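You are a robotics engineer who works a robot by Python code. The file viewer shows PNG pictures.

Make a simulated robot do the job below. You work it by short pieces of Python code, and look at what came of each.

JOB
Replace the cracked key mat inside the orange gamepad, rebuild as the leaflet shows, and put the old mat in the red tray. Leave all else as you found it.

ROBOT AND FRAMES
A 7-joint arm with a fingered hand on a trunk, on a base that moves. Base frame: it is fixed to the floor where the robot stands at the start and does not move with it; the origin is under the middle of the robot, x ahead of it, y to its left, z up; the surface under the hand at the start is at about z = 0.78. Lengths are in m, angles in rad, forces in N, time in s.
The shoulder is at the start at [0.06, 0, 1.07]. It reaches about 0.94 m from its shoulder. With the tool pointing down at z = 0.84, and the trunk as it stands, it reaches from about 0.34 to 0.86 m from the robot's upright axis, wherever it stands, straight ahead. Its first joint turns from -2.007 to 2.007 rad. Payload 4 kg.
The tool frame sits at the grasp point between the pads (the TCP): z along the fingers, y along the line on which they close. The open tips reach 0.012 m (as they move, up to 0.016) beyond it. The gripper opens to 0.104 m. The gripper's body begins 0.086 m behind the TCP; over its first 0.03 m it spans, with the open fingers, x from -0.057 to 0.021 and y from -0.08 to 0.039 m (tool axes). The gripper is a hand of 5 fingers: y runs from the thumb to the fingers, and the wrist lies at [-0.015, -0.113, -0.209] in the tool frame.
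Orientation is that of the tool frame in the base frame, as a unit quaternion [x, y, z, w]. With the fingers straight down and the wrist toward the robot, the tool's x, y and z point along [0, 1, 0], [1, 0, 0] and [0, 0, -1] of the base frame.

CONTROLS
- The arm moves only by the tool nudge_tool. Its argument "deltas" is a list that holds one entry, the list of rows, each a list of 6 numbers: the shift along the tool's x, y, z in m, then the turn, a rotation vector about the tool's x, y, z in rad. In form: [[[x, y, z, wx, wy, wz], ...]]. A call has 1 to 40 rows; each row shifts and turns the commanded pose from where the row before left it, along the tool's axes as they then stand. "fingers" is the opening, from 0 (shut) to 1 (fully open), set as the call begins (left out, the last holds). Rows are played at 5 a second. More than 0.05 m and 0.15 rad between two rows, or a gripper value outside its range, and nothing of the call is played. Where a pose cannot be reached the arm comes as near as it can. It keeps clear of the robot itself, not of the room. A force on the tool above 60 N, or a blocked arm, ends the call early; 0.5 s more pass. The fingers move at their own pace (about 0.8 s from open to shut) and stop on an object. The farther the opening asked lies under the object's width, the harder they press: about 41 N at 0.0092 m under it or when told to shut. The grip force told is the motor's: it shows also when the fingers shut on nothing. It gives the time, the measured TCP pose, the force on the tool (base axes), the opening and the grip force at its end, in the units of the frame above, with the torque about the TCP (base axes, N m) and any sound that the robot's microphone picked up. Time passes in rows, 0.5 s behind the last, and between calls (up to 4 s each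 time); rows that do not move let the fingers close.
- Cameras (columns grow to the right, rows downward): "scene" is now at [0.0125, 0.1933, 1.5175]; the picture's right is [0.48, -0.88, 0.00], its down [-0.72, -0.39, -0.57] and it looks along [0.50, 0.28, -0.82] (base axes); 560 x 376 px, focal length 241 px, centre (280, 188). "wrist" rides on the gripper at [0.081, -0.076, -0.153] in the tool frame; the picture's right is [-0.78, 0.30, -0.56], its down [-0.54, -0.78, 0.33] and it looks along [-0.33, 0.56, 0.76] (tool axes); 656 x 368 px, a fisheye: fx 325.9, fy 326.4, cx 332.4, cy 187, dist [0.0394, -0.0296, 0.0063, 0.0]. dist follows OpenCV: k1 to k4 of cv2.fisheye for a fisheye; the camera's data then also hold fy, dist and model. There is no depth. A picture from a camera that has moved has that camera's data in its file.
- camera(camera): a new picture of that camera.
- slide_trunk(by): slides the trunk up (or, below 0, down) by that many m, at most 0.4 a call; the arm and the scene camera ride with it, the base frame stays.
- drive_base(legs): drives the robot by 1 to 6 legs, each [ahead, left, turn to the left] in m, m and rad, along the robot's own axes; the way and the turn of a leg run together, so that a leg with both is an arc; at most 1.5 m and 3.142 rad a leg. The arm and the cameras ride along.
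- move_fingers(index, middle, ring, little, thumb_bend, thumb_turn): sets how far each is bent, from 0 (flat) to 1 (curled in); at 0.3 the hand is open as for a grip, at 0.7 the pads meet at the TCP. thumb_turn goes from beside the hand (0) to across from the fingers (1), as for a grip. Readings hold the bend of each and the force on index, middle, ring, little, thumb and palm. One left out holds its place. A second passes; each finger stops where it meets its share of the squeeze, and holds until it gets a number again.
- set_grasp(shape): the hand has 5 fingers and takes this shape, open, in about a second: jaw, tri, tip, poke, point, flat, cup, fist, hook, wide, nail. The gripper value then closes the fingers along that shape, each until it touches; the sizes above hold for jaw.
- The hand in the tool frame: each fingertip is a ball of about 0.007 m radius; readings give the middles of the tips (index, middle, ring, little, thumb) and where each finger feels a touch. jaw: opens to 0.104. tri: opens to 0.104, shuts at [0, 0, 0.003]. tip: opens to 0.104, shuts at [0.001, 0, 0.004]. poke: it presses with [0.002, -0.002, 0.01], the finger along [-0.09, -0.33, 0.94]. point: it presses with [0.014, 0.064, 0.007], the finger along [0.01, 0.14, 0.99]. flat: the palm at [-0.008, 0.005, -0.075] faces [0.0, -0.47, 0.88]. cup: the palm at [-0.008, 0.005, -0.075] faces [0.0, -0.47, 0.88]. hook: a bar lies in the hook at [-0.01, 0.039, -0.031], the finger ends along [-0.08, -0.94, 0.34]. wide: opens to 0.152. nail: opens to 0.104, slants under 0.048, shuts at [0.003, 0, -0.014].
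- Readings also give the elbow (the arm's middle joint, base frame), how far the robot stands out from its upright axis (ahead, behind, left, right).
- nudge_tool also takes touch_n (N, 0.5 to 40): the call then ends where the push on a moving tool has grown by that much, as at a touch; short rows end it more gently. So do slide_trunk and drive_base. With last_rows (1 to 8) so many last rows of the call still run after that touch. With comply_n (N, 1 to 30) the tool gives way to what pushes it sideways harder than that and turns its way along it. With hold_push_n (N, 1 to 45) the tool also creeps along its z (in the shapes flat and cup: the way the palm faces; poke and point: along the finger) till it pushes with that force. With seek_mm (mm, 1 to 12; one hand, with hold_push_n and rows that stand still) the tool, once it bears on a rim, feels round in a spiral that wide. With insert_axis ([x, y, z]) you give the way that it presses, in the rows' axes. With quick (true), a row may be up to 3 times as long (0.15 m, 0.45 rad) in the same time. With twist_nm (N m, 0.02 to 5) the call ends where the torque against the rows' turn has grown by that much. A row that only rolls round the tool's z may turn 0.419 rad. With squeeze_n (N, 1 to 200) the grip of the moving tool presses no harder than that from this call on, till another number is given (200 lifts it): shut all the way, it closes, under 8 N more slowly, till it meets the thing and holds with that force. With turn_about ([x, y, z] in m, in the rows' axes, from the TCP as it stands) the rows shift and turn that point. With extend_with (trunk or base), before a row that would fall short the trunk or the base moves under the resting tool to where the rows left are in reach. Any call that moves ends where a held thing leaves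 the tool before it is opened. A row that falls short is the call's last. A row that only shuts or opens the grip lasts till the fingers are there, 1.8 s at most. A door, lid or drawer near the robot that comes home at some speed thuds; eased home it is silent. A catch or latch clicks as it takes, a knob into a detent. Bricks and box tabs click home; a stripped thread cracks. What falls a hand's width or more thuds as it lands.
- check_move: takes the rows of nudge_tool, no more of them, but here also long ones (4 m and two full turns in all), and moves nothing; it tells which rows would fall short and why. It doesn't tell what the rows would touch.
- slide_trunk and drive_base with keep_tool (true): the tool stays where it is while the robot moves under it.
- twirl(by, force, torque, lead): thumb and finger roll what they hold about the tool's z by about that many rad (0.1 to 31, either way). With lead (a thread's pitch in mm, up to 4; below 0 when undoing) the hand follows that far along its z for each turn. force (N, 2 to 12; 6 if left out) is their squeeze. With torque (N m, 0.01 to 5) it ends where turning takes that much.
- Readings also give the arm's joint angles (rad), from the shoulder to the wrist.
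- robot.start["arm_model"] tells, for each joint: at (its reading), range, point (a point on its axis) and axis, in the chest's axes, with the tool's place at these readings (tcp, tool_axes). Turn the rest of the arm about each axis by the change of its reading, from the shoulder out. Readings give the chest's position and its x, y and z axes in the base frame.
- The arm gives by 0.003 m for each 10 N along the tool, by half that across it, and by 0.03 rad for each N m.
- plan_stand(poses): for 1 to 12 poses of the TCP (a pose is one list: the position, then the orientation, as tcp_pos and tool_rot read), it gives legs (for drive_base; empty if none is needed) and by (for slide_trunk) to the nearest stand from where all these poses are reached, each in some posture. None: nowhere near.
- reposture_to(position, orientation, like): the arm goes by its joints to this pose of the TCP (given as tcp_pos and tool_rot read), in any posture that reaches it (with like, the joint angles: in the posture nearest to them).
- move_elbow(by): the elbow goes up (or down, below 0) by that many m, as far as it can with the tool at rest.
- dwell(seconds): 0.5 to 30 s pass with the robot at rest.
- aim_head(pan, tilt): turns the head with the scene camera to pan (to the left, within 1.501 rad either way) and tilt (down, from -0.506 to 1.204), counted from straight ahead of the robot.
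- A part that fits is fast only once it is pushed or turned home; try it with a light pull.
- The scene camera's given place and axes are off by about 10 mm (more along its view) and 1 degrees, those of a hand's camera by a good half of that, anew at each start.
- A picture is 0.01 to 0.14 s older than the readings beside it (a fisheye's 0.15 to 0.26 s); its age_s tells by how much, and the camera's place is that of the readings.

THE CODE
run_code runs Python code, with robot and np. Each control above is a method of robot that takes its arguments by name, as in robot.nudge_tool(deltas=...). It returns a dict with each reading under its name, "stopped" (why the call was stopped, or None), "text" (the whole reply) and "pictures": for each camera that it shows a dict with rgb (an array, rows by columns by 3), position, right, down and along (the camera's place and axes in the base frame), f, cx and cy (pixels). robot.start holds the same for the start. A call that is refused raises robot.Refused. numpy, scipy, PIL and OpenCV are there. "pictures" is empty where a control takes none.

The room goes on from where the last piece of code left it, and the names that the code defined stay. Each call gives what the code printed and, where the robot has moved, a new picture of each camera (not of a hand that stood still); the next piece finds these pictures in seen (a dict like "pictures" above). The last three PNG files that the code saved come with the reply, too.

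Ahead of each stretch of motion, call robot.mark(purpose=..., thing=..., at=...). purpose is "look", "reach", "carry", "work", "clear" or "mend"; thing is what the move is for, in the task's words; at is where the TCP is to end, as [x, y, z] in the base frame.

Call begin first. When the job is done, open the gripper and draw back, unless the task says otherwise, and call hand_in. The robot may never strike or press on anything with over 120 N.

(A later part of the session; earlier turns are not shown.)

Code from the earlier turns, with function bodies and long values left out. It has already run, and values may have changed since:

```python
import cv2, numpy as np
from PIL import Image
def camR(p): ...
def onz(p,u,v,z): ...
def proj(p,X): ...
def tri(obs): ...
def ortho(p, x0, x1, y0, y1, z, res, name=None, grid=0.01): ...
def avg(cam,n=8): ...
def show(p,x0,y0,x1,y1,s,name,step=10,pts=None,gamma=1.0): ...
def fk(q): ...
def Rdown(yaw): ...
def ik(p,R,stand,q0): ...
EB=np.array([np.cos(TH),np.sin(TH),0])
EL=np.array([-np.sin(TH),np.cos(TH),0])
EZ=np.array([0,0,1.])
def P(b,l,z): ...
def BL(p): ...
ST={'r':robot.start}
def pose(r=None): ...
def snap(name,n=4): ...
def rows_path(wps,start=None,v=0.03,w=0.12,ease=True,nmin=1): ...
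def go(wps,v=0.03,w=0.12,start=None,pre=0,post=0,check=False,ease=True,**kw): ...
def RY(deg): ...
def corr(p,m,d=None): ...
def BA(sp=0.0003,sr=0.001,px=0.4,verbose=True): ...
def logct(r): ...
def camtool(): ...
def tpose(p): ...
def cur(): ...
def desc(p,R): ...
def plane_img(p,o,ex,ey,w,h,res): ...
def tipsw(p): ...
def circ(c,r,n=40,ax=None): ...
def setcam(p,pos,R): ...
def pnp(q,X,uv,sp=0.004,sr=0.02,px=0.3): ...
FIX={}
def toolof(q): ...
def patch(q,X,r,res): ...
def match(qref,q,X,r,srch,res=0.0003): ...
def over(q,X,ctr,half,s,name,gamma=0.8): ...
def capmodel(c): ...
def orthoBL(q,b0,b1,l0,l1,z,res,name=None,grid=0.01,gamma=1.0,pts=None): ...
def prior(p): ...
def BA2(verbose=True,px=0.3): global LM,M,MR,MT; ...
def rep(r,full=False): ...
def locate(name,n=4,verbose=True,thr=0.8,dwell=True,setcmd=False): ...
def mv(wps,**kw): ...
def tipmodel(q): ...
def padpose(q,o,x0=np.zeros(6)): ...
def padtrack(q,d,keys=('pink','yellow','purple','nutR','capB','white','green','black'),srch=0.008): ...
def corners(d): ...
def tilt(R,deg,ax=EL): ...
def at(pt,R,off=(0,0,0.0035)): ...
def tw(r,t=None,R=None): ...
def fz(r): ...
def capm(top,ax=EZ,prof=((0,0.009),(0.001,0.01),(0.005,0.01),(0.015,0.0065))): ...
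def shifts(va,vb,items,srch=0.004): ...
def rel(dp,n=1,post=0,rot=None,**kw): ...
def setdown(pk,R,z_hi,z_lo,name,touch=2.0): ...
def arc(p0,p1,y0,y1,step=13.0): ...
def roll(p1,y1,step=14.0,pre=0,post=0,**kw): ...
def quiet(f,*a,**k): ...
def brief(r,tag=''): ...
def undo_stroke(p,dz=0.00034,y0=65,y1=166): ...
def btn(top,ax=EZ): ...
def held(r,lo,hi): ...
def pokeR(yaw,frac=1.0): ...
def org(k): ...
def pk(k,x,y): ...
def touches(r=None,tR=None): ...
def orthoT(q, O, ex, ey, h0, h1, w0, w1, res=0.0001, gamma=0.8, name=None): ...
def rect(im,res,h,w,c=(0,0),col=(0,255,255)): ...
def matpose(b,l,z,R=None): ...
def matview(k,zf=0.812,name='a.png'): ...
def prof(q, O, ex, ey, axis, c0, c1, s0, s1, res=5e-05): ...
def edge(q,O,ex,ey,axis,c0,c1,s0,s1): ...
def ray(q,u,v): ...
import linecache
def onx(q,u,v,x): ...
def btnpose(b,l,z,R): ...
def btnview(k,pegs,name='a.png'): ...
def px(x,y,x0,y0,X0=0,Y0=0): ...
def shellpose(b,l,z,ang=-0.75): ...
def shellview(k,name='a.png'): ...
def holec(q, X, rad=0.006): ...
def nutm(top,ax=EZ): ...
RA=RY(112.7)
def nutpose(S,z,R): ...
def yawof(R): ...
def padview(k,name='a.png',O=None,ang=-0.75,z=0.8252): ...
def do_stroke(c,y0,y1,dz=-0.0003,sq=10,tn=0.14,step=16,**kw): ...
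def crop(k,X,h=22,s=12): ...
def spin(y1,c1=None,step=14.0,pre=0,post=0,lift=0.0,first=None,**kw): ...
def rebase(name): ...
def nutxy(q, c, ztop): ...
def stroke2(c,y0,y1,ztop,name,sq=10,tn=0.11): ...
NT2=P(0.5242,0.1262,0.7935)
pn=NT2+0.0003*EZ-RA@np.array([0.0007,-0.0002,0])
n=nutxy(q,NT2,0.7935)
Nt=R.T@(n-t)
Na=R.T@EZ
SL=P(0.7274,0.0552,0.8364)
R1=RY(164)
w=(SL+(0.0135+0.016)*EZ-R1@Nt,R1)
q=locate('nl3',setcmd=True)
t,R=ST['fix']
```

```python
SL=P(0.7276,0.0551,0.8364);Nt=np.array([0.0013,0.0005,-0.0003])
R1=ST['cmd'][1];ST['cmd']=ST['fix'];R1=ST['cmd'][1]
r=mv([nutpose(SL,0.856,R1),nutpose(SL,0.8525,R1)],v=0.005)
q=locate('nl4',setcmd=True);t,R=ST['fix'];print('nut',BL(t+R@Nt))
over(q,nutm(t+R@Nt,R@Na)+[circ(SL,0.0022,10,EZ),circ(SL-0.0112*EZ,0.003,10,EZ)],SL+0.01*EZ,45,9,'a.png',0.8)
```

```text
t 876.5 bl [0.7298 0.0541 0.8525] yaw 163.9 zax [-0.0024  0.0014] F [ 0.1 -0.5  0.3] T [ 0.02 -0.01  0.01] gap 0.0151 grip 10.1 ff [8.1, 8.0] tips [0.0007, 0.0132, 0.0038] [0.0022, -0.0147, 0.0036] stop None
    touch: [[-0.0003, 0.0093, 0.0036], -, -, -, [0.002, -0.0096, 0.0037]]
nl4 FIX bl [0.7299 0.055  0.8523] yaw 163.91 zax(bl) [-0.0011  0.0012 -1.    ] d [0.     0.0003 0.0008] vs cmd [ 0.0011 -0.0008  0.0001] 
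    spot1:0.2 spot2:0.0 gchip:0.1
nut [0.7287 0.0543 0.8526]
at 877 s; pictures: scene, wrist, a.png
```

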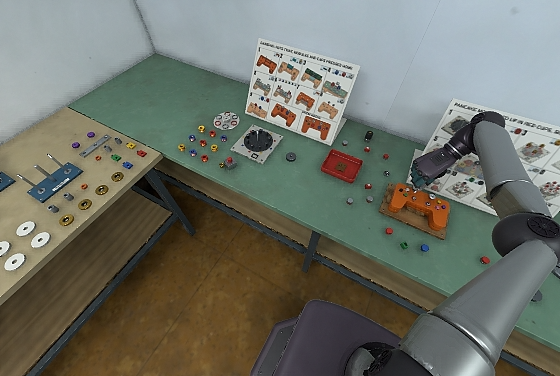

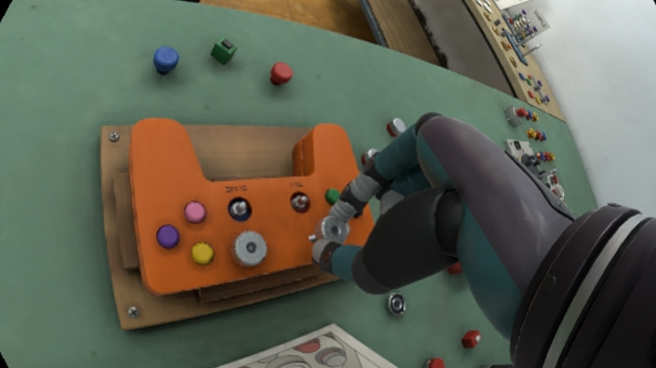

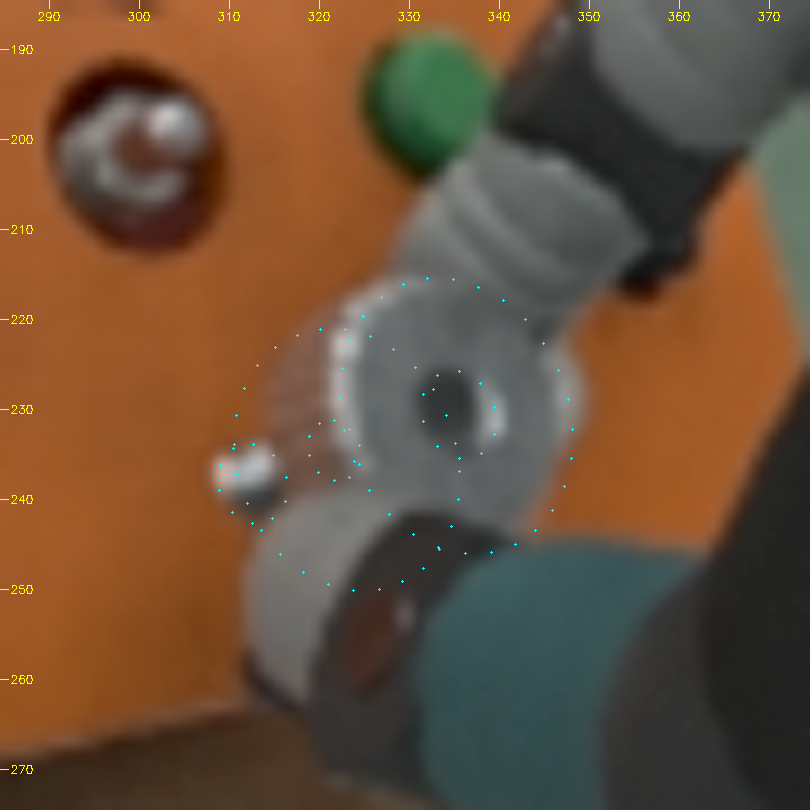

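```python
Nt=np.array([0.0023,0.0005,-0.0003]);R=ST['cmd'][1]
r=mv([nutpose(SL,0.8518,R),nutpose(SL,0.8432,R)],v=0.0016,ease=False,touch_n=3,squeeze_n=7)
q=locate('nl5',setcmd=True);t,R=ST['fix'];print('nut',BL(t+R@Nt),fz(ST['r']));touches()
over(q,nutm(t+R@Nt,R@Na)+[circ(SL,0.0022,10,EZ),circ(SL-0.0112*EZ,0.003,10,EZ)],SL+0.01*EZ,45,9,'a.png',0.8)
```

```text
t 879.1 bl [0.7295 0.0574 0.8426] yaw 163.9 zax [0. 0.] F [ 0.  -1.2  0.2] T [-0.01  0.   -0.03] gap 0.0141 grip 7.1 ff [5.3, 5.7] tips [-0.0001, 0.013, 0.0038] [0.001, -0.0149, 0.0024] stop None
    touch: [[0.0012, 0.0091, 0.004], -, -, -, [0.001, -0.0091, 0.0036]]
nl5 FIX bl [0.7291 0.0569 0.8429] yaw 163.88 zax(bl) [-0.0009  0.0012 -1.    ] d [-0.0003 -0.0004  0.0002] vs cmd [-0.0004  0.0003 -0.    ] 
    spot1:0.1 spot2:0.2
nut [0.7272 0.0554 0.8432] [-0.4607 -1.0755 -1.    ]
  touch ('0.0007', '0.0085', '0.0035') [0.722  0.0617 0.8394]
  touch ('0.0017', '-0.0094', '0.0032') [0.7353 0.0497 0.8397]
at 880 s; pictures: scene, wrist, a.png
```

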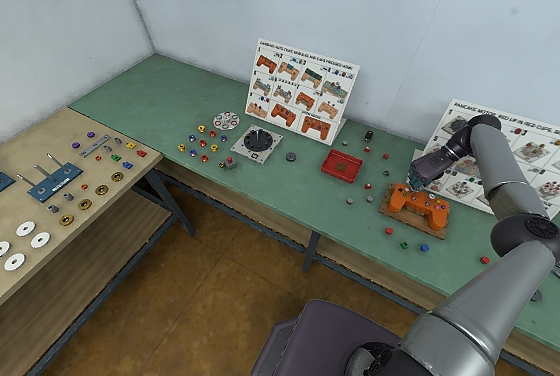

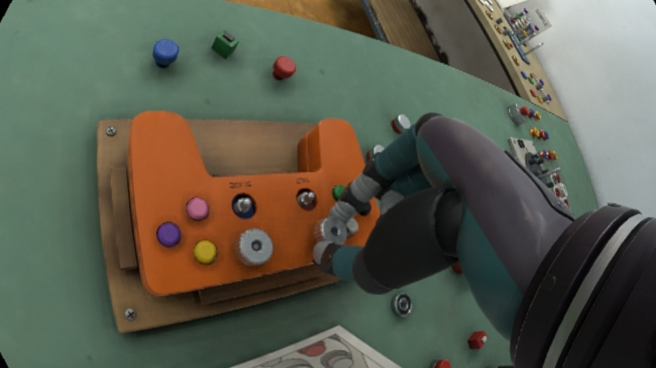

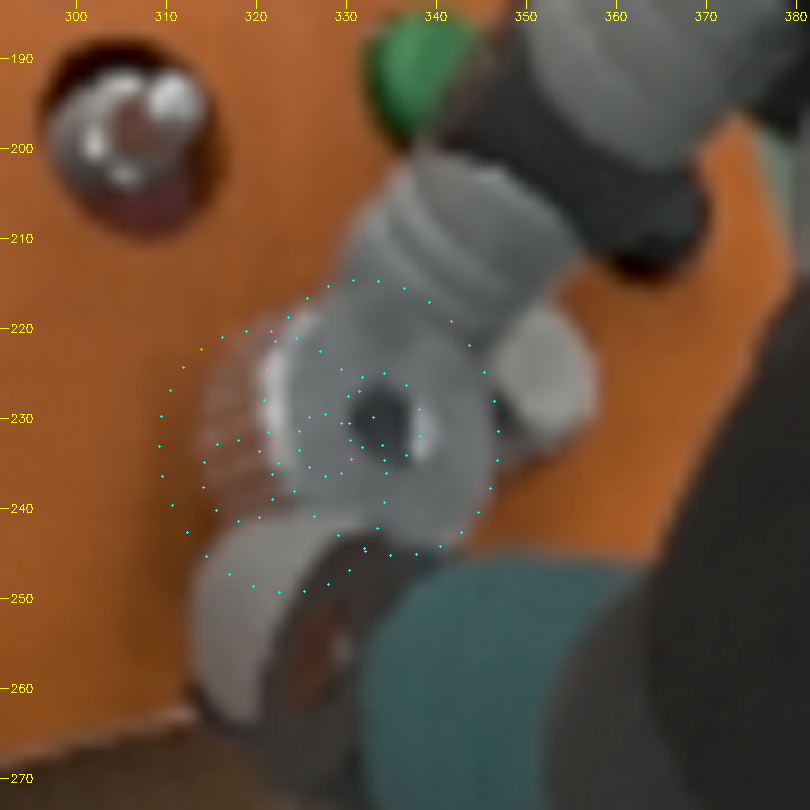

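```python
robot.mark(purpose='work',thing='left nut',at=[float(x) for x in P(0.7275,0.0552,0.8415)])
Nt=np.array([0.0021,0.0003,-0.0003])
c=ST['cmd'][0]+ST['cmd'][1]@Nt
r=spin(58,c+0.0002*EB-0.0003*EL,step=12,pre=2,post=0,hold_push_n=1.5,twist_nm=0.15)
q=locate('nl6');t,R=ST['fix'];print('nut',BL(t+R@Nt),fz(ST['r']));touches()
ST['cmd']=(ST['cmd'][0]+(t[2]-ST['cmd'][0][2])*EZ,ST['cmd'][1])
Nt=np.array([0.0006,0.0,0.0])
def nutz(q,cL,zL,cR=P(0.7277,0.0052,0.8392)):
    nR=nutxy(q,cR,0.8392);_,u,v=holec(q,np.array([cL[0],cL[1],zL]));d=ray(q,u,v);o=q['position']
    s=((nR-o)@EL+0.050)/(d@EL);return o+s*d,nR
cL=P(0.7275,0.0552,0.8435)
r=spin(172,cL,step=21,pre=1,lift=0.002,fingers=0.245)
q=rebase('nl7');X,nR=nutz(q,cL,0.8425);print(BL(X),BL(nR),'hand',BL(ST['fix'][0]+ST['fix'][1]@Nt));print(ST['r']['joint angles'] if 'joint angles' in ST['r'] else '')
padview('nl7','a.png')
```

```text
t 882.6 bl [0.7284 0.0527 0.8404] yaw 58.2 zax [0.0037 0.0047] F [ 1.5 -1.2  0.6] T [-0.02  0.01  0.04] gap 0.0148 grip 4.8 ff [6.0, 6.1] tips [0.0011, 0.0125, 0.0038] [0.0005, -0.0143, 0.0028] stop None
    touch: [[0.0019, 0.0084, 0.0035], -, -, -, [0.0012, -0.0094, 0.0015]]
nl6 FIX bl [0.7277 0.0535 0.8407] yaw 58.34 zax(bl) [ 0.0029  0.0019 -1.    ] d [-0.0003 -0.0004  0.    ] vs cmd [-0.001   0.0002 -0.0022] 
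    s1:0.4 m1:0.7 m2:0.3 redw:0.2
nut [0.7267 0.0553 0.841 ] [ 1.1912 -1.3763  0.42  ]
  touch ('0.0025', '0.0082', '0.0036') [0.7329 0.0603 0.8372]
  touch ('0.0016', '-0.0097', '0.0015') [0.7189 0.0491 0.8392]
t 885.8 bl [0.728  0.0568 0.8435] yaw 172.3 zax [-0.0006  0.0082] F [ 0.2  0.1 -0.3] T [ 0.03 -0.04  0.  ] gap 0.0265 grip 0.1 ff [0.1, 0.0] tips [-0.0004, 0.0198, 0.0042] [-0.0003, -0.0197, 0.0036] stop None
[0.7259 0.0564 0.8413] [0.7265 0.0064 0.8392] hand [0.7275 0.056  0.8438]
[0.318, 1.492, 1.253, 0.557, -0.805, 1.941, -2.34]
at 886 s; pictures: scene, wrist, a.png
```

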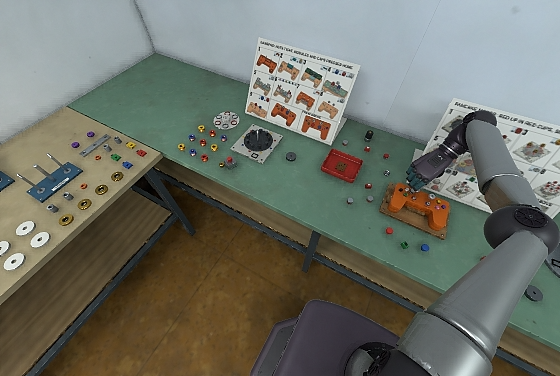

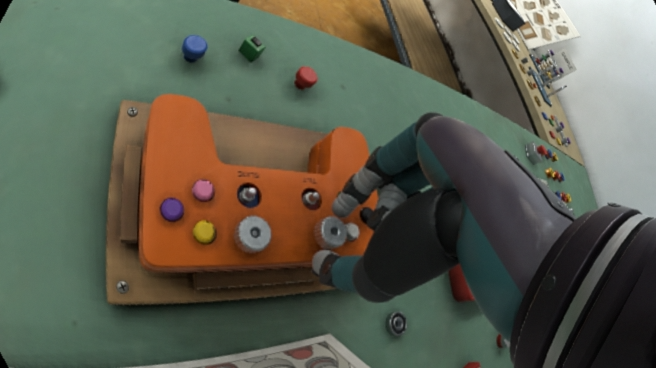

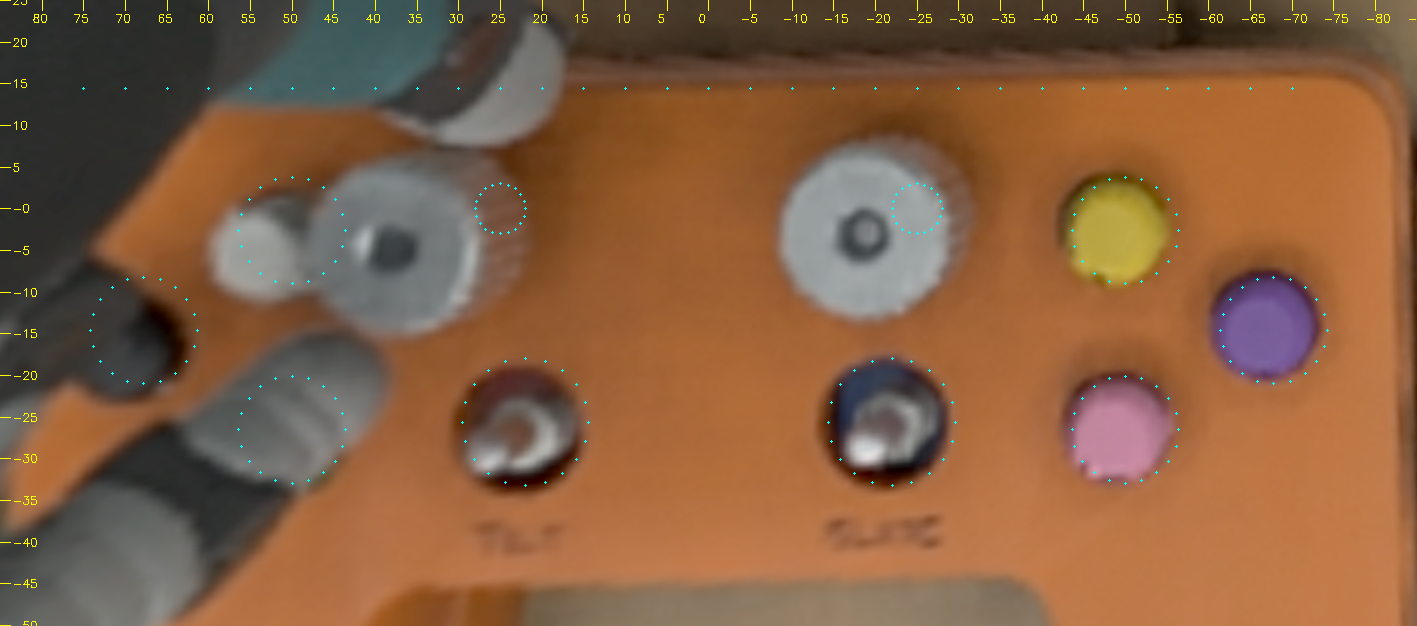

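```python
def turnL(c,zL,sq=7,y1=58,tn=0.09):
    r,_=quiet(spin,y1,c-0.0002*EZ,first=c,step=14,post=2,fingers=0.0,squeeze_n=sq,twist_nm=tn);brief(r,'turn');return r
def backL(c,zL,name,y0=166):
    r,_=quiet(spin,y0,c,step=21,pre=1,lift=0.0025,fingers=0.245)
    if r['stopped']: brief(r,'back');return None
    h=[l for l in r['text'].split('\n') if 'heard' in l]
    if h: print(h)
    q=rebase(name);X,nR=nutz(q,c,zL);print('  nut',BL(X),'R',BL(nR)[:2],'hand',BL(ST['fix'][0]+ST['fix'][1]@Nt));return X
cL=np.array([X[0],X[1],0.842]);zL=0.8413;nl=1
for i in range(6):
    r=turnL(cL,zL);nl+=1
    if r['stopped'] or np.linalg.norm(fz(r)[:2])>4.5: break
    X=backL(cL,zL,'nls%d'%nl)
    if X is None: break
    if np.linalg.norm((X-cL)[:2])<0.003: cL=np.array([X[0],X[1],0.8418]);zL=X[2]
print(nl)
```

```text
turn t 889.5 [0.7272 0.0562 0.8409] F [ 0.9  2.  -0.1] Tz 0.02 gap 0.0129 ff 4.8 2.6 y 0.0127 -0.0155 []
  nut [0.7265 0.0551 0.8412] R [0.7272 0.0051] hand [0.7259 0.0561 0.8426]
turn t 895.3 [0.7291 0.0535 0.8409] F [ 2.7 -0.7  0.1] Tz 0.02 gap 0.0117 ff 8.0 6.4 y 0.0117 -0.0154 []
  nut [0.7258 0.0553 0.8408] R [0.7269 0.0053] hand [0.7268 0.0552 0.8413]
turn t 901.5 [0.7269 0.0553 0.8418] F [ 2.6 -0.2 -0.2] Tz 0.0 gap 0.0151 ff 6.4 4.8 y 0.0132 -0.0152 []
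  nut [0.7261 0.0556 0.8403] R [0.7272 0.0056] hand [0.7259 0.0563 0.8423]
turn t 908.3 [0.7267 0.0546 0.8409] F [ 1.6 -1.   0.2] Tz 0.05 gap 0.0118 ff 3.5 3.0 y 0.0143 -0.015 []
  nut [0.7259 0.0557 0.8402] R [0.7267 0.0057] hand [0.7268 0.0563 0.8415]
turn t 914.5 [0.7266 0.0551 0.842 ] F [-0.   0.9  0.1] Tz -0.01 gap 0.0132 ff 3.6 2.3 y 0.0134 -0.0148 []
  nut [0.7269 0.0548 0.8401] R [0.727  0.0048] hand [0.726  0.0552 0.842 ]
turn t 921.0 [0.7284 0.0546 0.8414] F [ 2.6 -0.9 -0. ] Tz 0.0 gap 0.0106 ff 7.4 6.1 y 0.0122 -0.0148 []
  nut [0.7261 0.056  0.8399] R [0.7267 0.006 ] hand [0.7271 0.0554 0.8426]
7
at 924 s; pictures: scene, wrist
```

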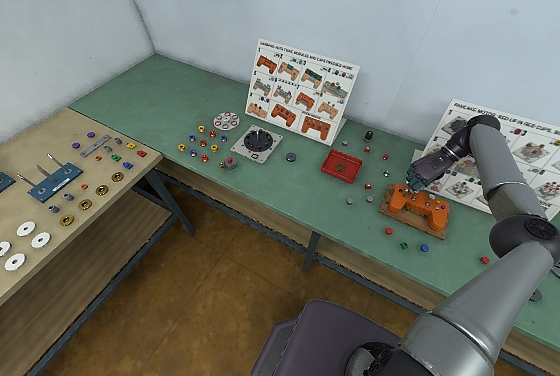

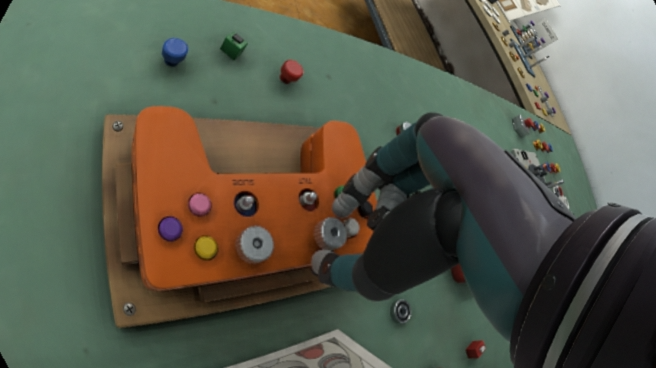

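```python
for i in range(5):
    r=turnL(cL,zL);nl+=1
    if r['stopped'] or np.linalg.norm(fz(r)[:2])>4.5: break
    X=backL(cL,zL,'nls%d'%nl)
    if X is None: break
    if np.linalg.norm((X-cL)[:2])<0.003: cL=np.array([X[0],X[1],0.8416]);zL=X[2]
print(nl)
k=[k for k in FIX if k.startswith('nls')][-1]
padview(k,'a.png')
```

```text
turn t 926.8 [0.7273 0.0531 0.8406] F [ 2.8 -0.6  0.1] Tz 0.01 gap 0.0128 ff 7.6 5.8 y 0.0124 -0.0147 []
  nut [0.7263 0.0555 0.8401] R [0.7267 0.0055] hand [0.726  0.0563 0.8414]
turn t 933.6 [0.7273 0.0541 0.841 ] F [ 1.6 -0.5  0.8] Tz 0.01 gap 0.0086 ff 3.8 3.6 y 0.0143 -0.0147 []
  nut [0.726  0.0564 0.8404] R [0.7271 0.0064] hand [0.7265 0.0558 0.8417]
turn t 940.0 [0.7275 0.0563 0.8424] F [ 1.4 -1.5  0.2] Tz 0.01 gap 0.0135 ff 6.3 6.1 y 0.0138 -0.014 []
  nut [0.7261 0.0567 0.8397] R [0.7273 0.0067] hand [0.7267 0.0563 0.8422]
turn t 946.9 [0.728  0.0572 0.8411] F [ 1.6 -0.7 -0.3] Tz 0.01 gap 0.0156 ff 2.5 2.1 y 0.0143 -0.0162 []
  nut [0.7263 0.0562 0.8393] R [0.7269 0.0062] hand [0.7258 0.0567 0.842 ]
turn t 953.2 [0.7283 0.0547 0.841 ] F [ 4.6 -2.1  0.3] Tz 0.03 gap 0.0137 ff 7.7 5.8 y 0.0124 -0.0164 []
12
at 953 s; pictures: scene, wrist, a.png
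```

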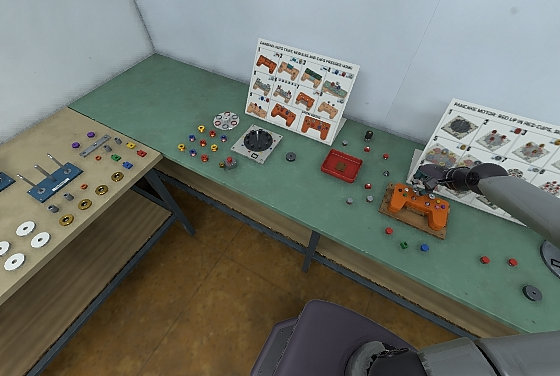

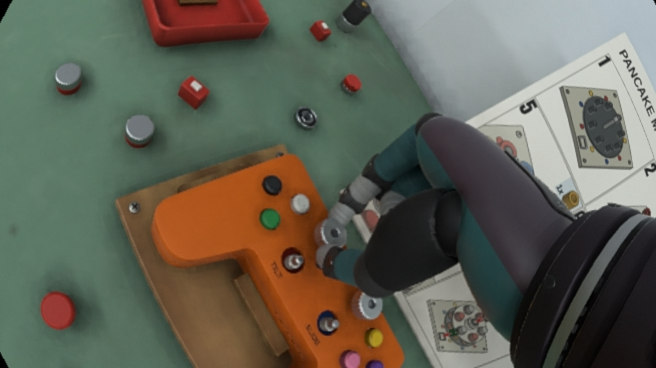

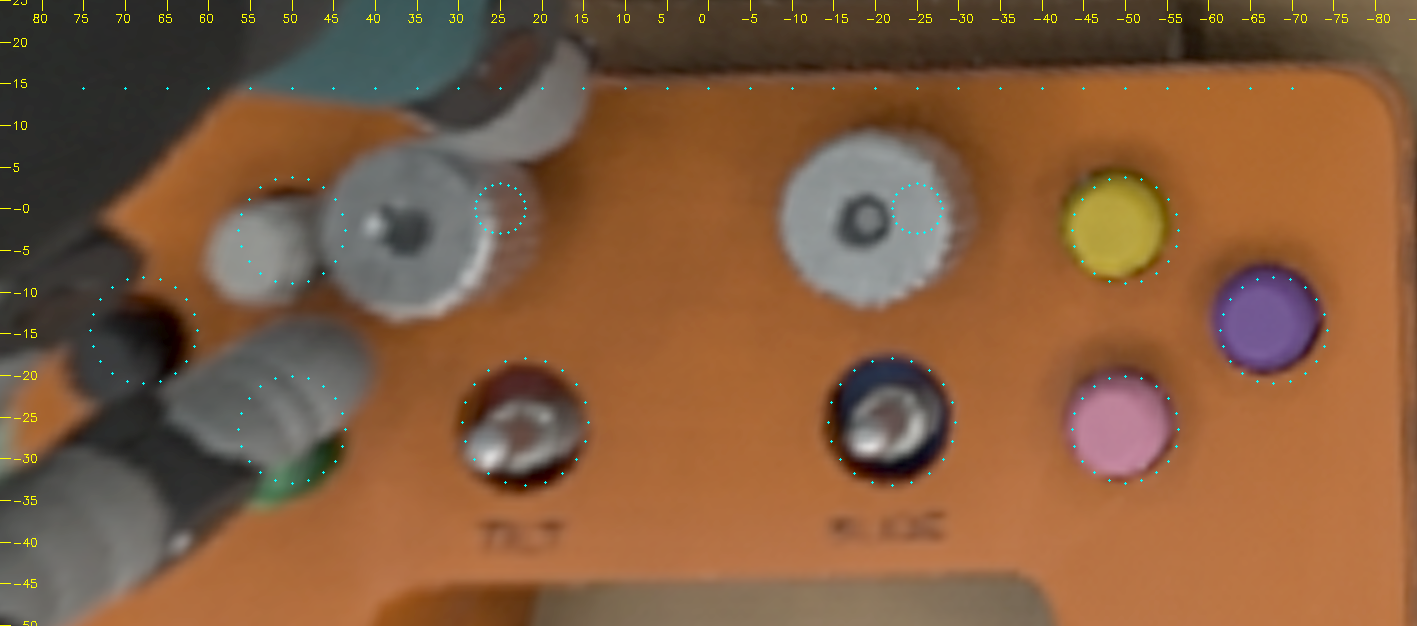

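```python
X=backL(cL,zL,'nls12')
cL=np.array([X[0],X[1],0.8415]);zL=X[2]
t,R=ST['cmd'];r=rel(cL-R@Nt-t,n=1)
q=rebase('nls12b');print('hand',BL(ST['fix'][0]+ST['fix'][1]@Nt),'nut',BL(nutz(q,cL,zL)[0]))
r=spin(58,None,step=10,pre=1,post=0,fingers=0.0,squeeze_n=10,twist_nm=0.05)
T=[robot.dwell(seconds=0.5)['wrist_torque'][2]]
q=locate('nl8');touches();print(T,ST['r']['wrist_torque'],fz(ST['r']))
padview('nl8','a.png')
```

```text
nut [0.726  0.0565 0.8394] R [0.7268 0.0065] hand [0.7269 0.0566 0.8413]
t 957.9 bl [0.7275 0.0558 0.8415] yaw 166.2 zax [-0.0002  0.0082] F [0.2 0.5 0. ] T [ 0.03  0.02 -0.01] gap 0.0274 grip 0.0 ff [0.1, 0.0] tips [0.0, 0.02, 0.0045] [0.001, -0.0208, 0.0024] stop None
hand [0.7265 0.0559 0.8415] nut [0.726  0.0565 0.8396]
t 963.3 bl [0.7268 0.0553 0.8414] yaw 58.0 zax [0.0025 0.0031] F [ 2.  -0.7  0. ] T [-0.01  0.01  0.04] gap 0.0123 grip 9.7 ff [9.6, 8.4] tips [-0.0005, 0.0123, 0.0036] [0.0, -0.0142, 0.0026] stop None
    touch: [[-0.0002, 0.0089, 0.0029], -, -, -, [0.0007, -0.0095, 0.0035]]
nl8 FIX bl [0.7259 0.0558 0.8417] yaw 58.05 zax(bl) [ 0.0024  0.0014 -1.    ] d [-0.0012 -0.0001 -0.0003] vs cmd [-0.001   0.0004  0.0002] 
    s1:0.5 spot1:0.2 m1:0.7 m2:0.4 redw:0.2
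  touch ('0.0004', '0.0092', '0.0041') [0.7332 0.0615 0.8376]
  touch ('0.001', '-0.0089', '0.0027') [0.7181 0.0515 0.8389]
[0.02] [0.03, -0.04, 0.0] [ 2.0283 -0.6967  0.05  ]
at 964 s; pictures: scene, wrist, a.png
```

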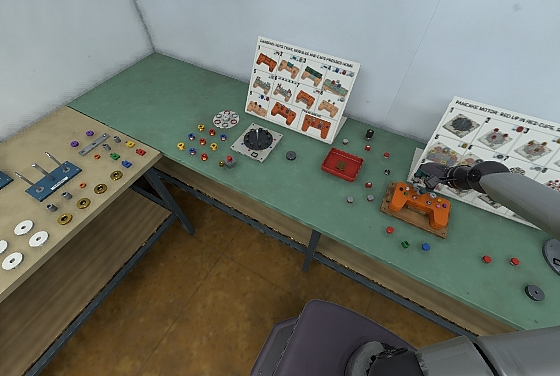

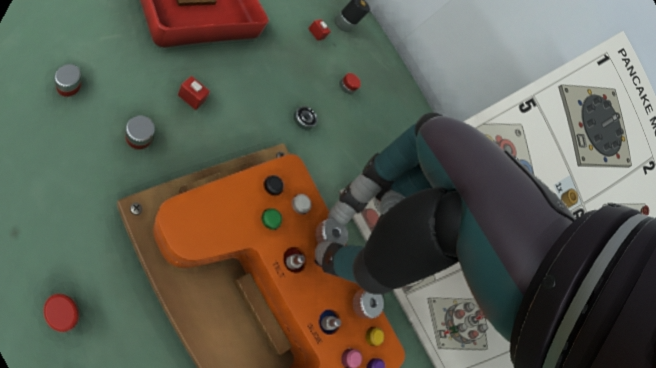

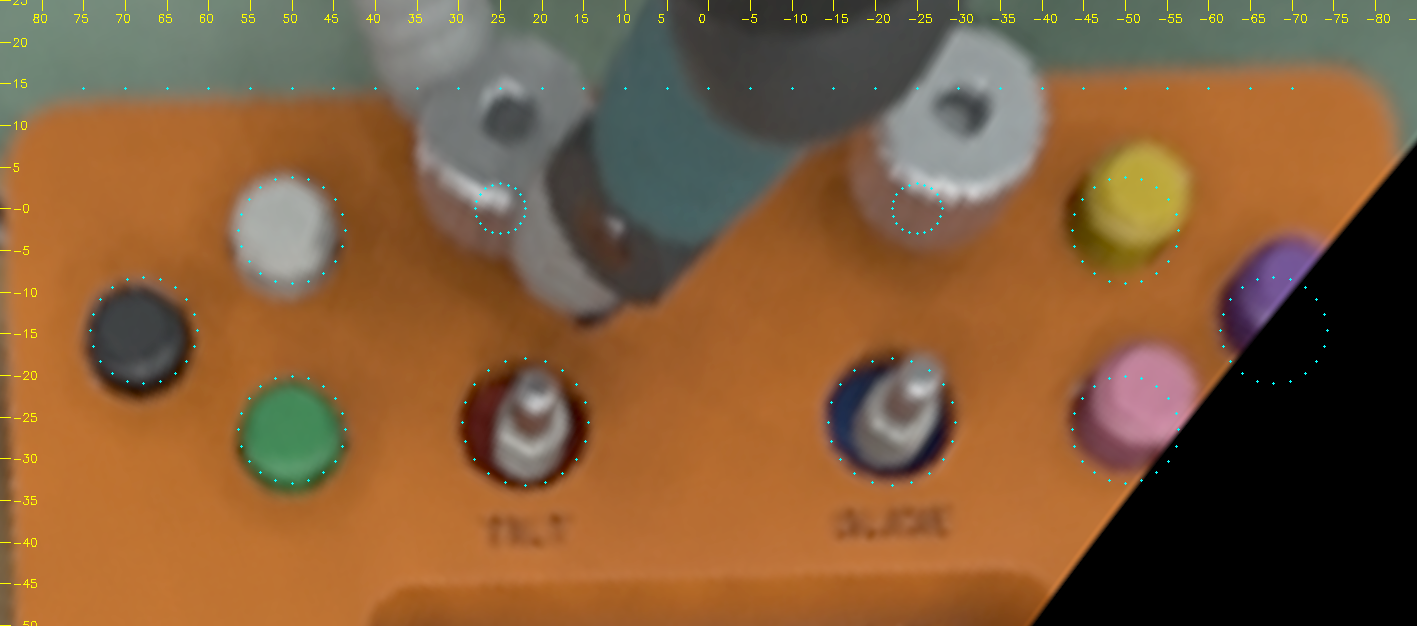

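```python
import inspect
print(cL, zL, ST.keys())
print(BL(ST['cmd'][0]), yawof(ST['cmd'][1]))
```

```text
[0.6479 0.3323 0.8415] 0.8394336342473838 dict_keys(['r', 'cmd', 'dp', 'dR', 'fix', 'q', 'lastobs'])
[0.7269 0.0555 0.8415] 58.00000000000001
at 964 s; pictures: none, as the robot has not moved
```

```python
robot.mark(purpose="work",thing="left nut",at=[float(x) for x in cL])
X=backL(cL,zL,'nl9')
print(X, BL(X))
Image.fromarray(FIX['nl9']['rgb']).resize((1312,736),Image.LANCZOS).save('a.png')
```

```text
nut [0.7263 0.0568 0.8389] R [0.7272 0.0068] hand [0.7252 0.0571 0.8421]
[0.6481 0.3327 0.8389] [0.7263 0.0568 0.8389]
at 968 s; pictures: scene, wrist, a.png
```

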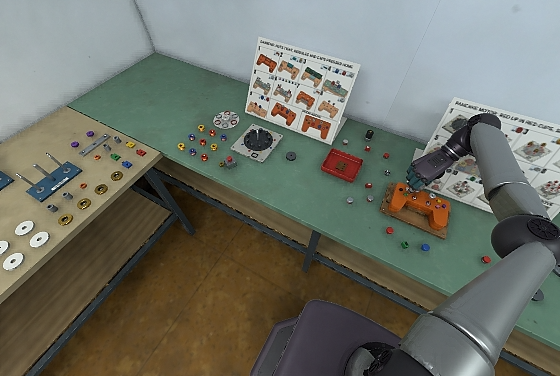

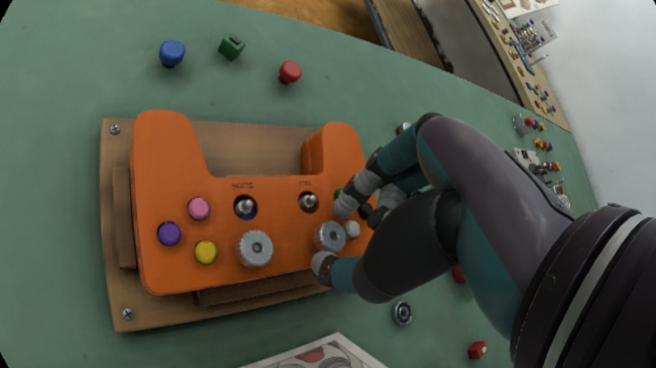

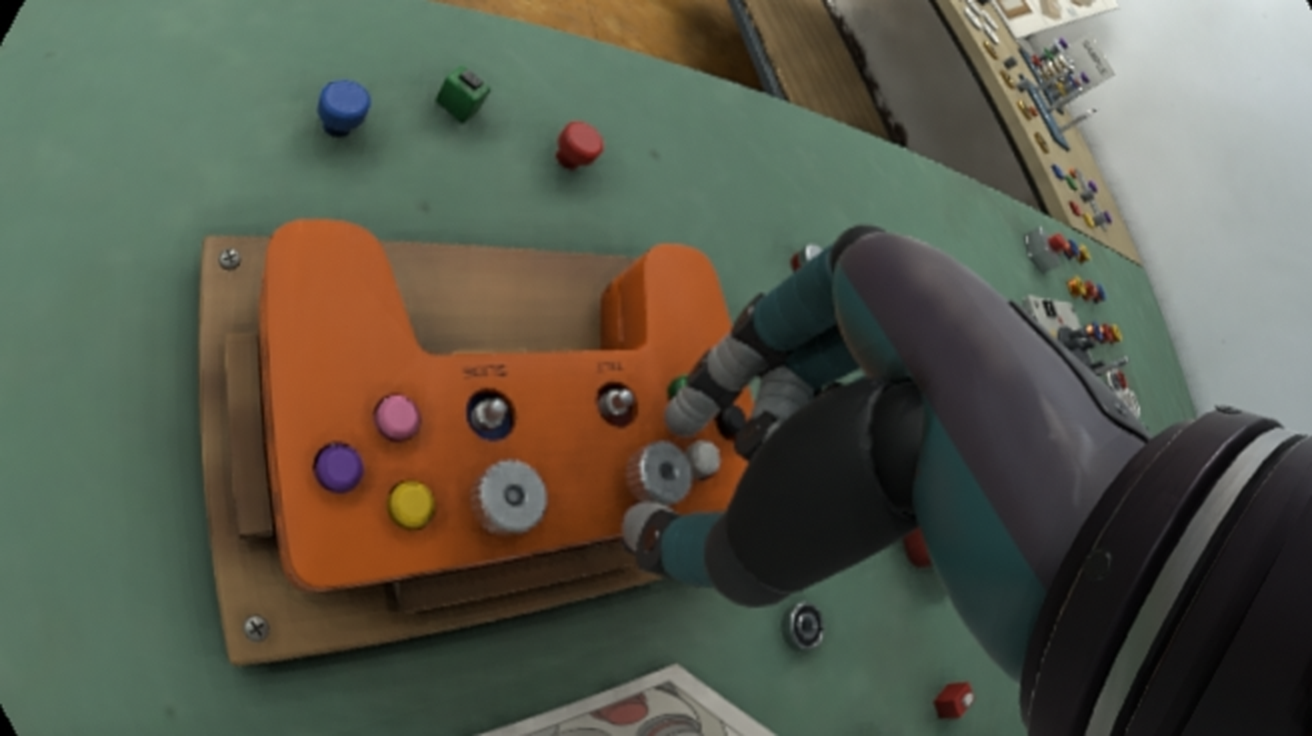

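```python
cL=np.array([X[0],X[1],0.8415]);zL=0.8392
r=spin(58,cL-0.0002*EZ,first=cL,step=10,pre=0,post=1,fingers=0.0,squeeze_n=10,twist_nm=0.06)
brief(r,'turn');print(yawof(pose(r)[1]), r['stopped'])
```

```text
t 970.7 bl [0.7277 0.0554 0.8407] yaw 57.7 zax [-0.0009  0.0084] F [ 1.8  0.3 -0.3] T [-0.02 -0.05  0.01] gap 0.01 grip 10.0 ff [10.9, 8.8] tips [0.0, 0.0123, 0.005] [-0.0012, -0.0149, 0.0032] stop None
    touch: [[-0.0011, 0.0081, 0.0047], -, -, -, [-0.0001, -0.0095, 0.0033]]
turn t 970.7 [0.7277 0.0554 0.8407] F [ 1.8  0.3 -0.3] Tz 0.01 gap 0.01 ff 10.9 8.8 y 0.0123 -0.0149 []
57.73071947398346 None
at 971 s; pictures: scene, wrist
```

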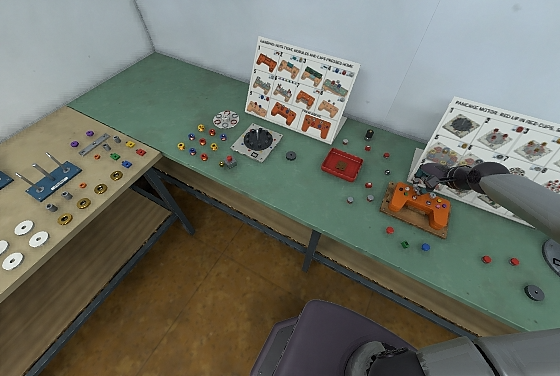

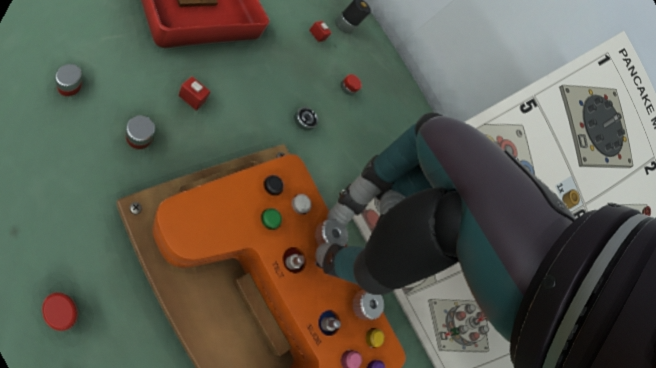

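```python
X=backL(cL,zL,'nl10')
cL=np.array([X[0],X[1],0.8415])
r=spin(58,cL-0.0002*EZ,first=cL,step=10,pre=0,post=1,fingers=0.0,squeeze_n=10,twist_nm=0.06)
brief(r,'turn');print(yawof(pose(r)[1]), r['stopped'])
def nutcmp(names,fn='a.png'):
    ims=[]
    for k in names:
        q=FIX[k]
        im=orthoT(q,P(0.7268,0.0306,0.839),EB,EL,-0.016,0.016,-0.042,0.042,res=0.00008,gamma=0.8)
        ims.append(im)
    Image.fromarray(np.vstack(ims)).save(fn)
nutcmp(['nl9','nl10'])
```

```text
nut [0.726  0.0563 0.8395] R [0.727  0.0063] hand [0.727  0.0561 0.8414]
t 977.0 bl [0.7277 0.0555 0.842 ] yaw 58.0 zax [0.0034 0.0075] F [ 3.  -1.1  0.3] T [ 0.    0.01 -0.01] gap 0.0101 grip 9.9 ff [10.9, 8.8] tips [0.0011, 0.0118, 0.005] [0.0, -0.0153, 0.0032] stop None
    touch: [[0.0007, 0.0077, 0.0047], -, -, -, [-0.0005, -0.009, 0.0032]]
turn t 977.0 [0.7277 0.0555 0.842 ] F [ 3.  -1.1  0.3] Tz -0.01 gap 0.0101 ff 10.9 8.8 y 0.0118 -0.0153 []
57.95093586437437 None
at 977 s; pictures: scene, wrist, a.png
```

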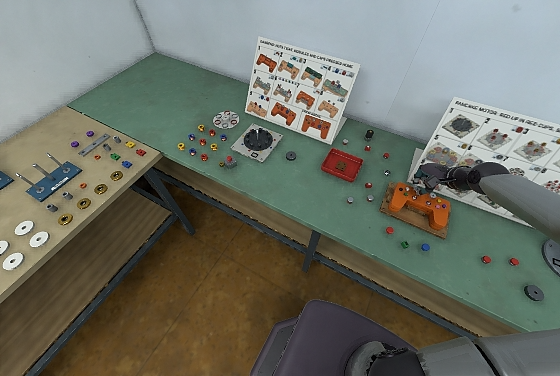

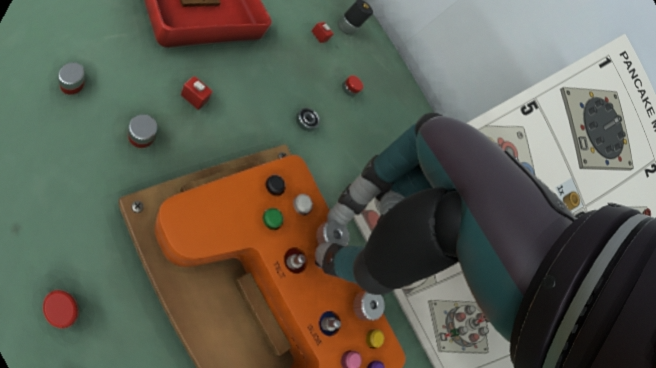

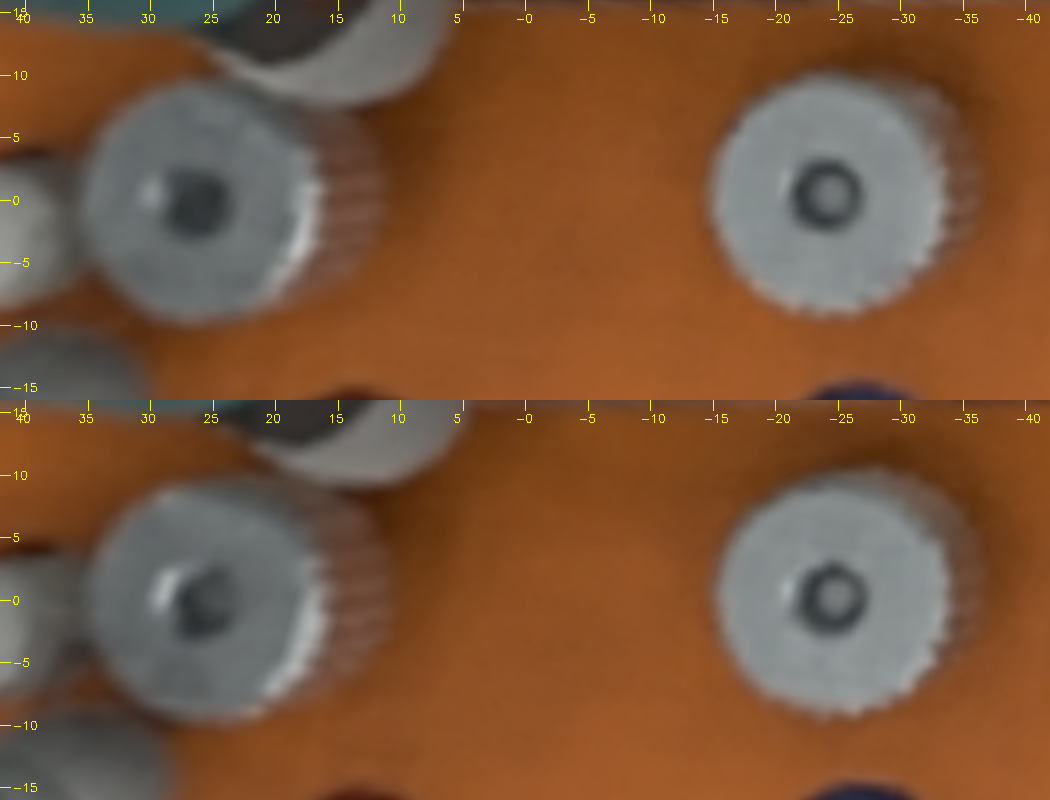

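```python
X=backL(cL,zL,'nl11')
cL=np.array([X[0],X[1],0.8413])
r=spin(58,cL-0.0002*EZ,first=cL,step=10,pre=0,post=1,fingers=0.0,squeeze_n=10,twist_nm=0.06)
brief(r,'turn');print(yawof(pose(r)[1]), r['stopped'])
nutcmp(['nl10','nl11'])
```

```text
nut [0.7262 0.0557 0.8387] R [0.727  0.0057] hand [0.7258 0.0563 0.8417]
t 984.0 bl [0.7283 0.0552 0.8405] yaw 57.8 zax [0.0022 0.0059] F [ 3.1 -3.   0.5] T [ 0.04 -0.05  0.03] gap 0.012 grip 10.2 ff [10.4, 9.9] tips [0.0005, 0.0125, 0.0041] [-0.0011, -0.0152, 0.0028] stop None
    touch: [[0.0007, 0.0082, 0.0042], -, -, -, [0.0007, -0.0097, 0.0029]]
turn t 984.0 [0.7283 0.0552 0.8405] F [ 3.1 -3.   0.5] Tz 0.03 gap 0.012 ff 10.4 9.9 y 0.0125 -0.0152 []
57.841120385615504 None
at 984 s; pictures: scene, wrist, a.png
```

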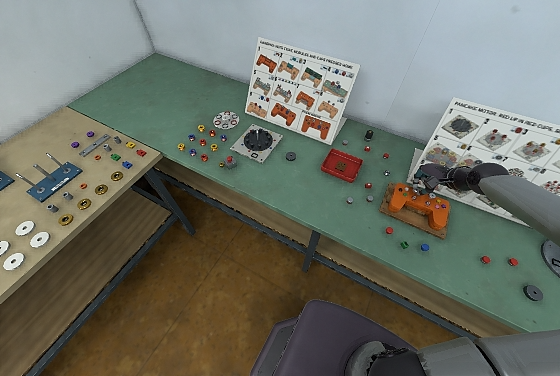

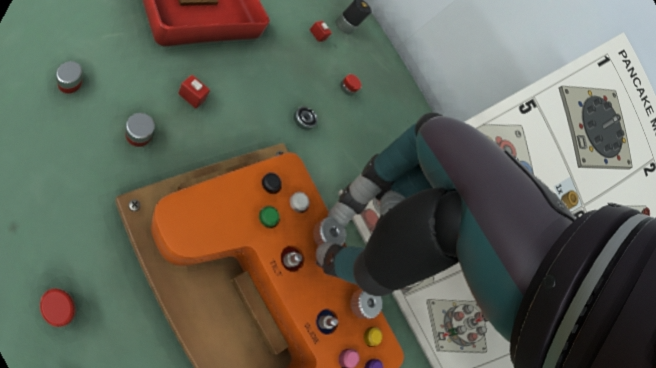

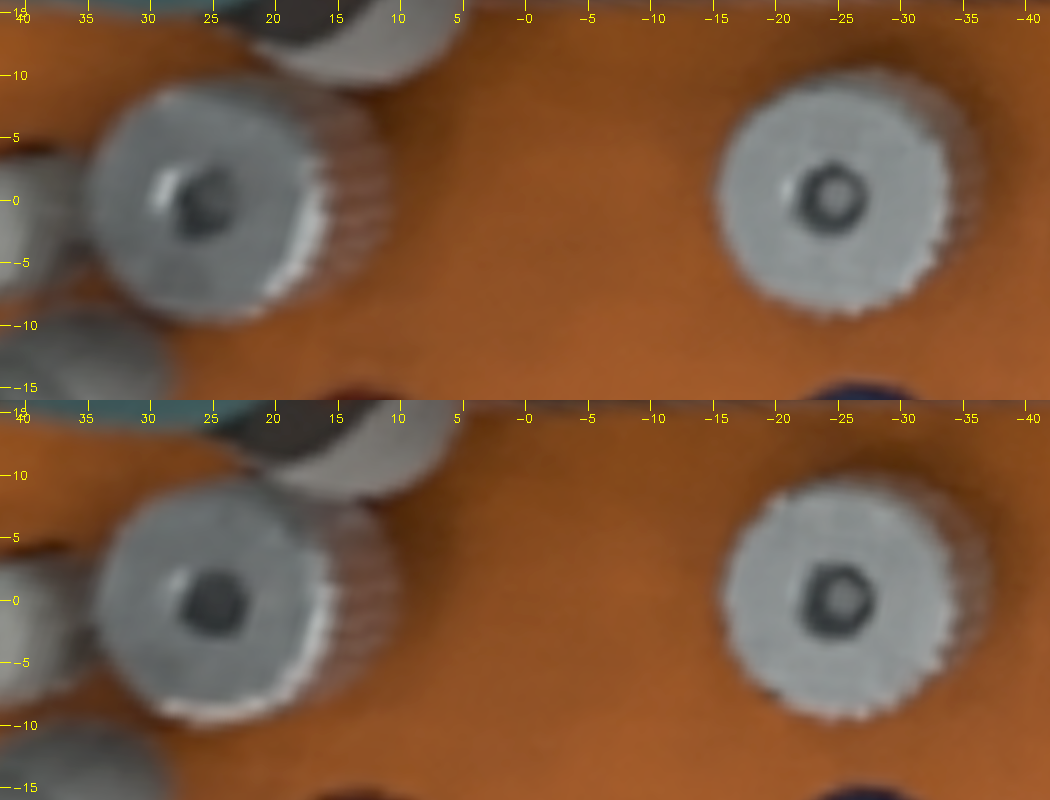

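```python
q=locate('nl12');r=ST['r'];brief(r,'rest')
im=Image.fromarray(q['rgb']).crop((280,190,410,335)).resize((130*8,145*8),Image.LANCZOS);im.save('a.png')
print([k for k in FIX.keys()])
```

```text
nl12 FIX bl [0.7273 0.0548 0.8409] yaw 57.85 zax(bl) [ 0.0043  0.0067 -1.    ] d [-0.0005 -0.0006 -0.0005] vs cmd [ 0.0007 -0.0004 -0.0002] 
    s1:0.3 spot1:0.2 m1:0.6 m2:1.0 redw:0.2
rest t 984.5 [0.7283 0.0552 0.8405] F [ 3.1 -2.6 -0.1] Tz 0.03 gap 0.012 ff 10.3 10.2 y 0.0125 -0.0152 []
['start', 'drive', 'v3', 'v4', 'v4b', 'v4c', 'r1', 'r2', 'r3', 'r4', 'r5', 'r6', 'r7', 'r8', 'r9', 'r10', 'r11', 'r12', 'r13', 'b1', 'b2', 'b3', 'b4', 'b5', 'b6', 'n1', 'n2', 'n3', 'n4', 'n5', 'n6', 'n7', 'n8', 'n9', 'n10', 'n11', 'n12', 'n13', 'n14', 'n15', 'n16', 'n17', 's1', 's2', 's3', 's4', 's5', 's6', 's7', 'i1', 'i2', 'k1', 'k2', 'k3', 'k4', 'w1', 'w2', 'w3', 'w4', 'g1', 'g2', 'g3', 'g4', 'm1', 'm2', 'om0', 'om1', 'om2', 'om3', 'om4', 't1', 't2', 'p1', 'p2', 'p3', 'p4', 'p5', 'p6', 'p7', 'p8', 'p9', 'nm1', 'nm2', 'nm3', 'nm4', 'nm5', 'nm6', 'nm7', 'nm8', 'nm9', 'nm10', 'bt0', 'bg1', 'bg2', 'bg3', 'bg4', 'bg5', 'bw1', 'bw2', 'bw3', 'bw4', 'bk1', 'bk2', 'bk3', 'bk4', 'bk5', 'ov1', 'sh1', 'sh2', 'sh3', 'sh4', 'sh5', 'sh6', 'nt0', 'nt1', 'nt2', 'nt3', 'nt4', 'nt5', 'nt6', 'nt7', 'nt8', 'nt9', 'nt10', 'sq1', 'sq2', 'sq3', 'nt11', 'nt12', 'nt13', 'ns11', 'ns12', 'ns13', 'ns14', 'nt14', 'ns15', 'ns16', 'ns17', 'nt15', 'nt16', 'nt17', 'nt18', 'nt19', 'nt20', 'nl1', 'nl2', 'nl3', 'nl4', 'nl5', 'nl6', 'nl7', 'nls2', 'nls3', 'nls4', 'nls5', 'nls6', 'nls7', 'nls8', 'nls9', 'nls10', 'nls11', 'nls12', 'nls12b', 'nl8', 'nl9', 'nl10', 'nl11', 'nl12']
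at 985 s; pictures: scene, wrist, a.png
```

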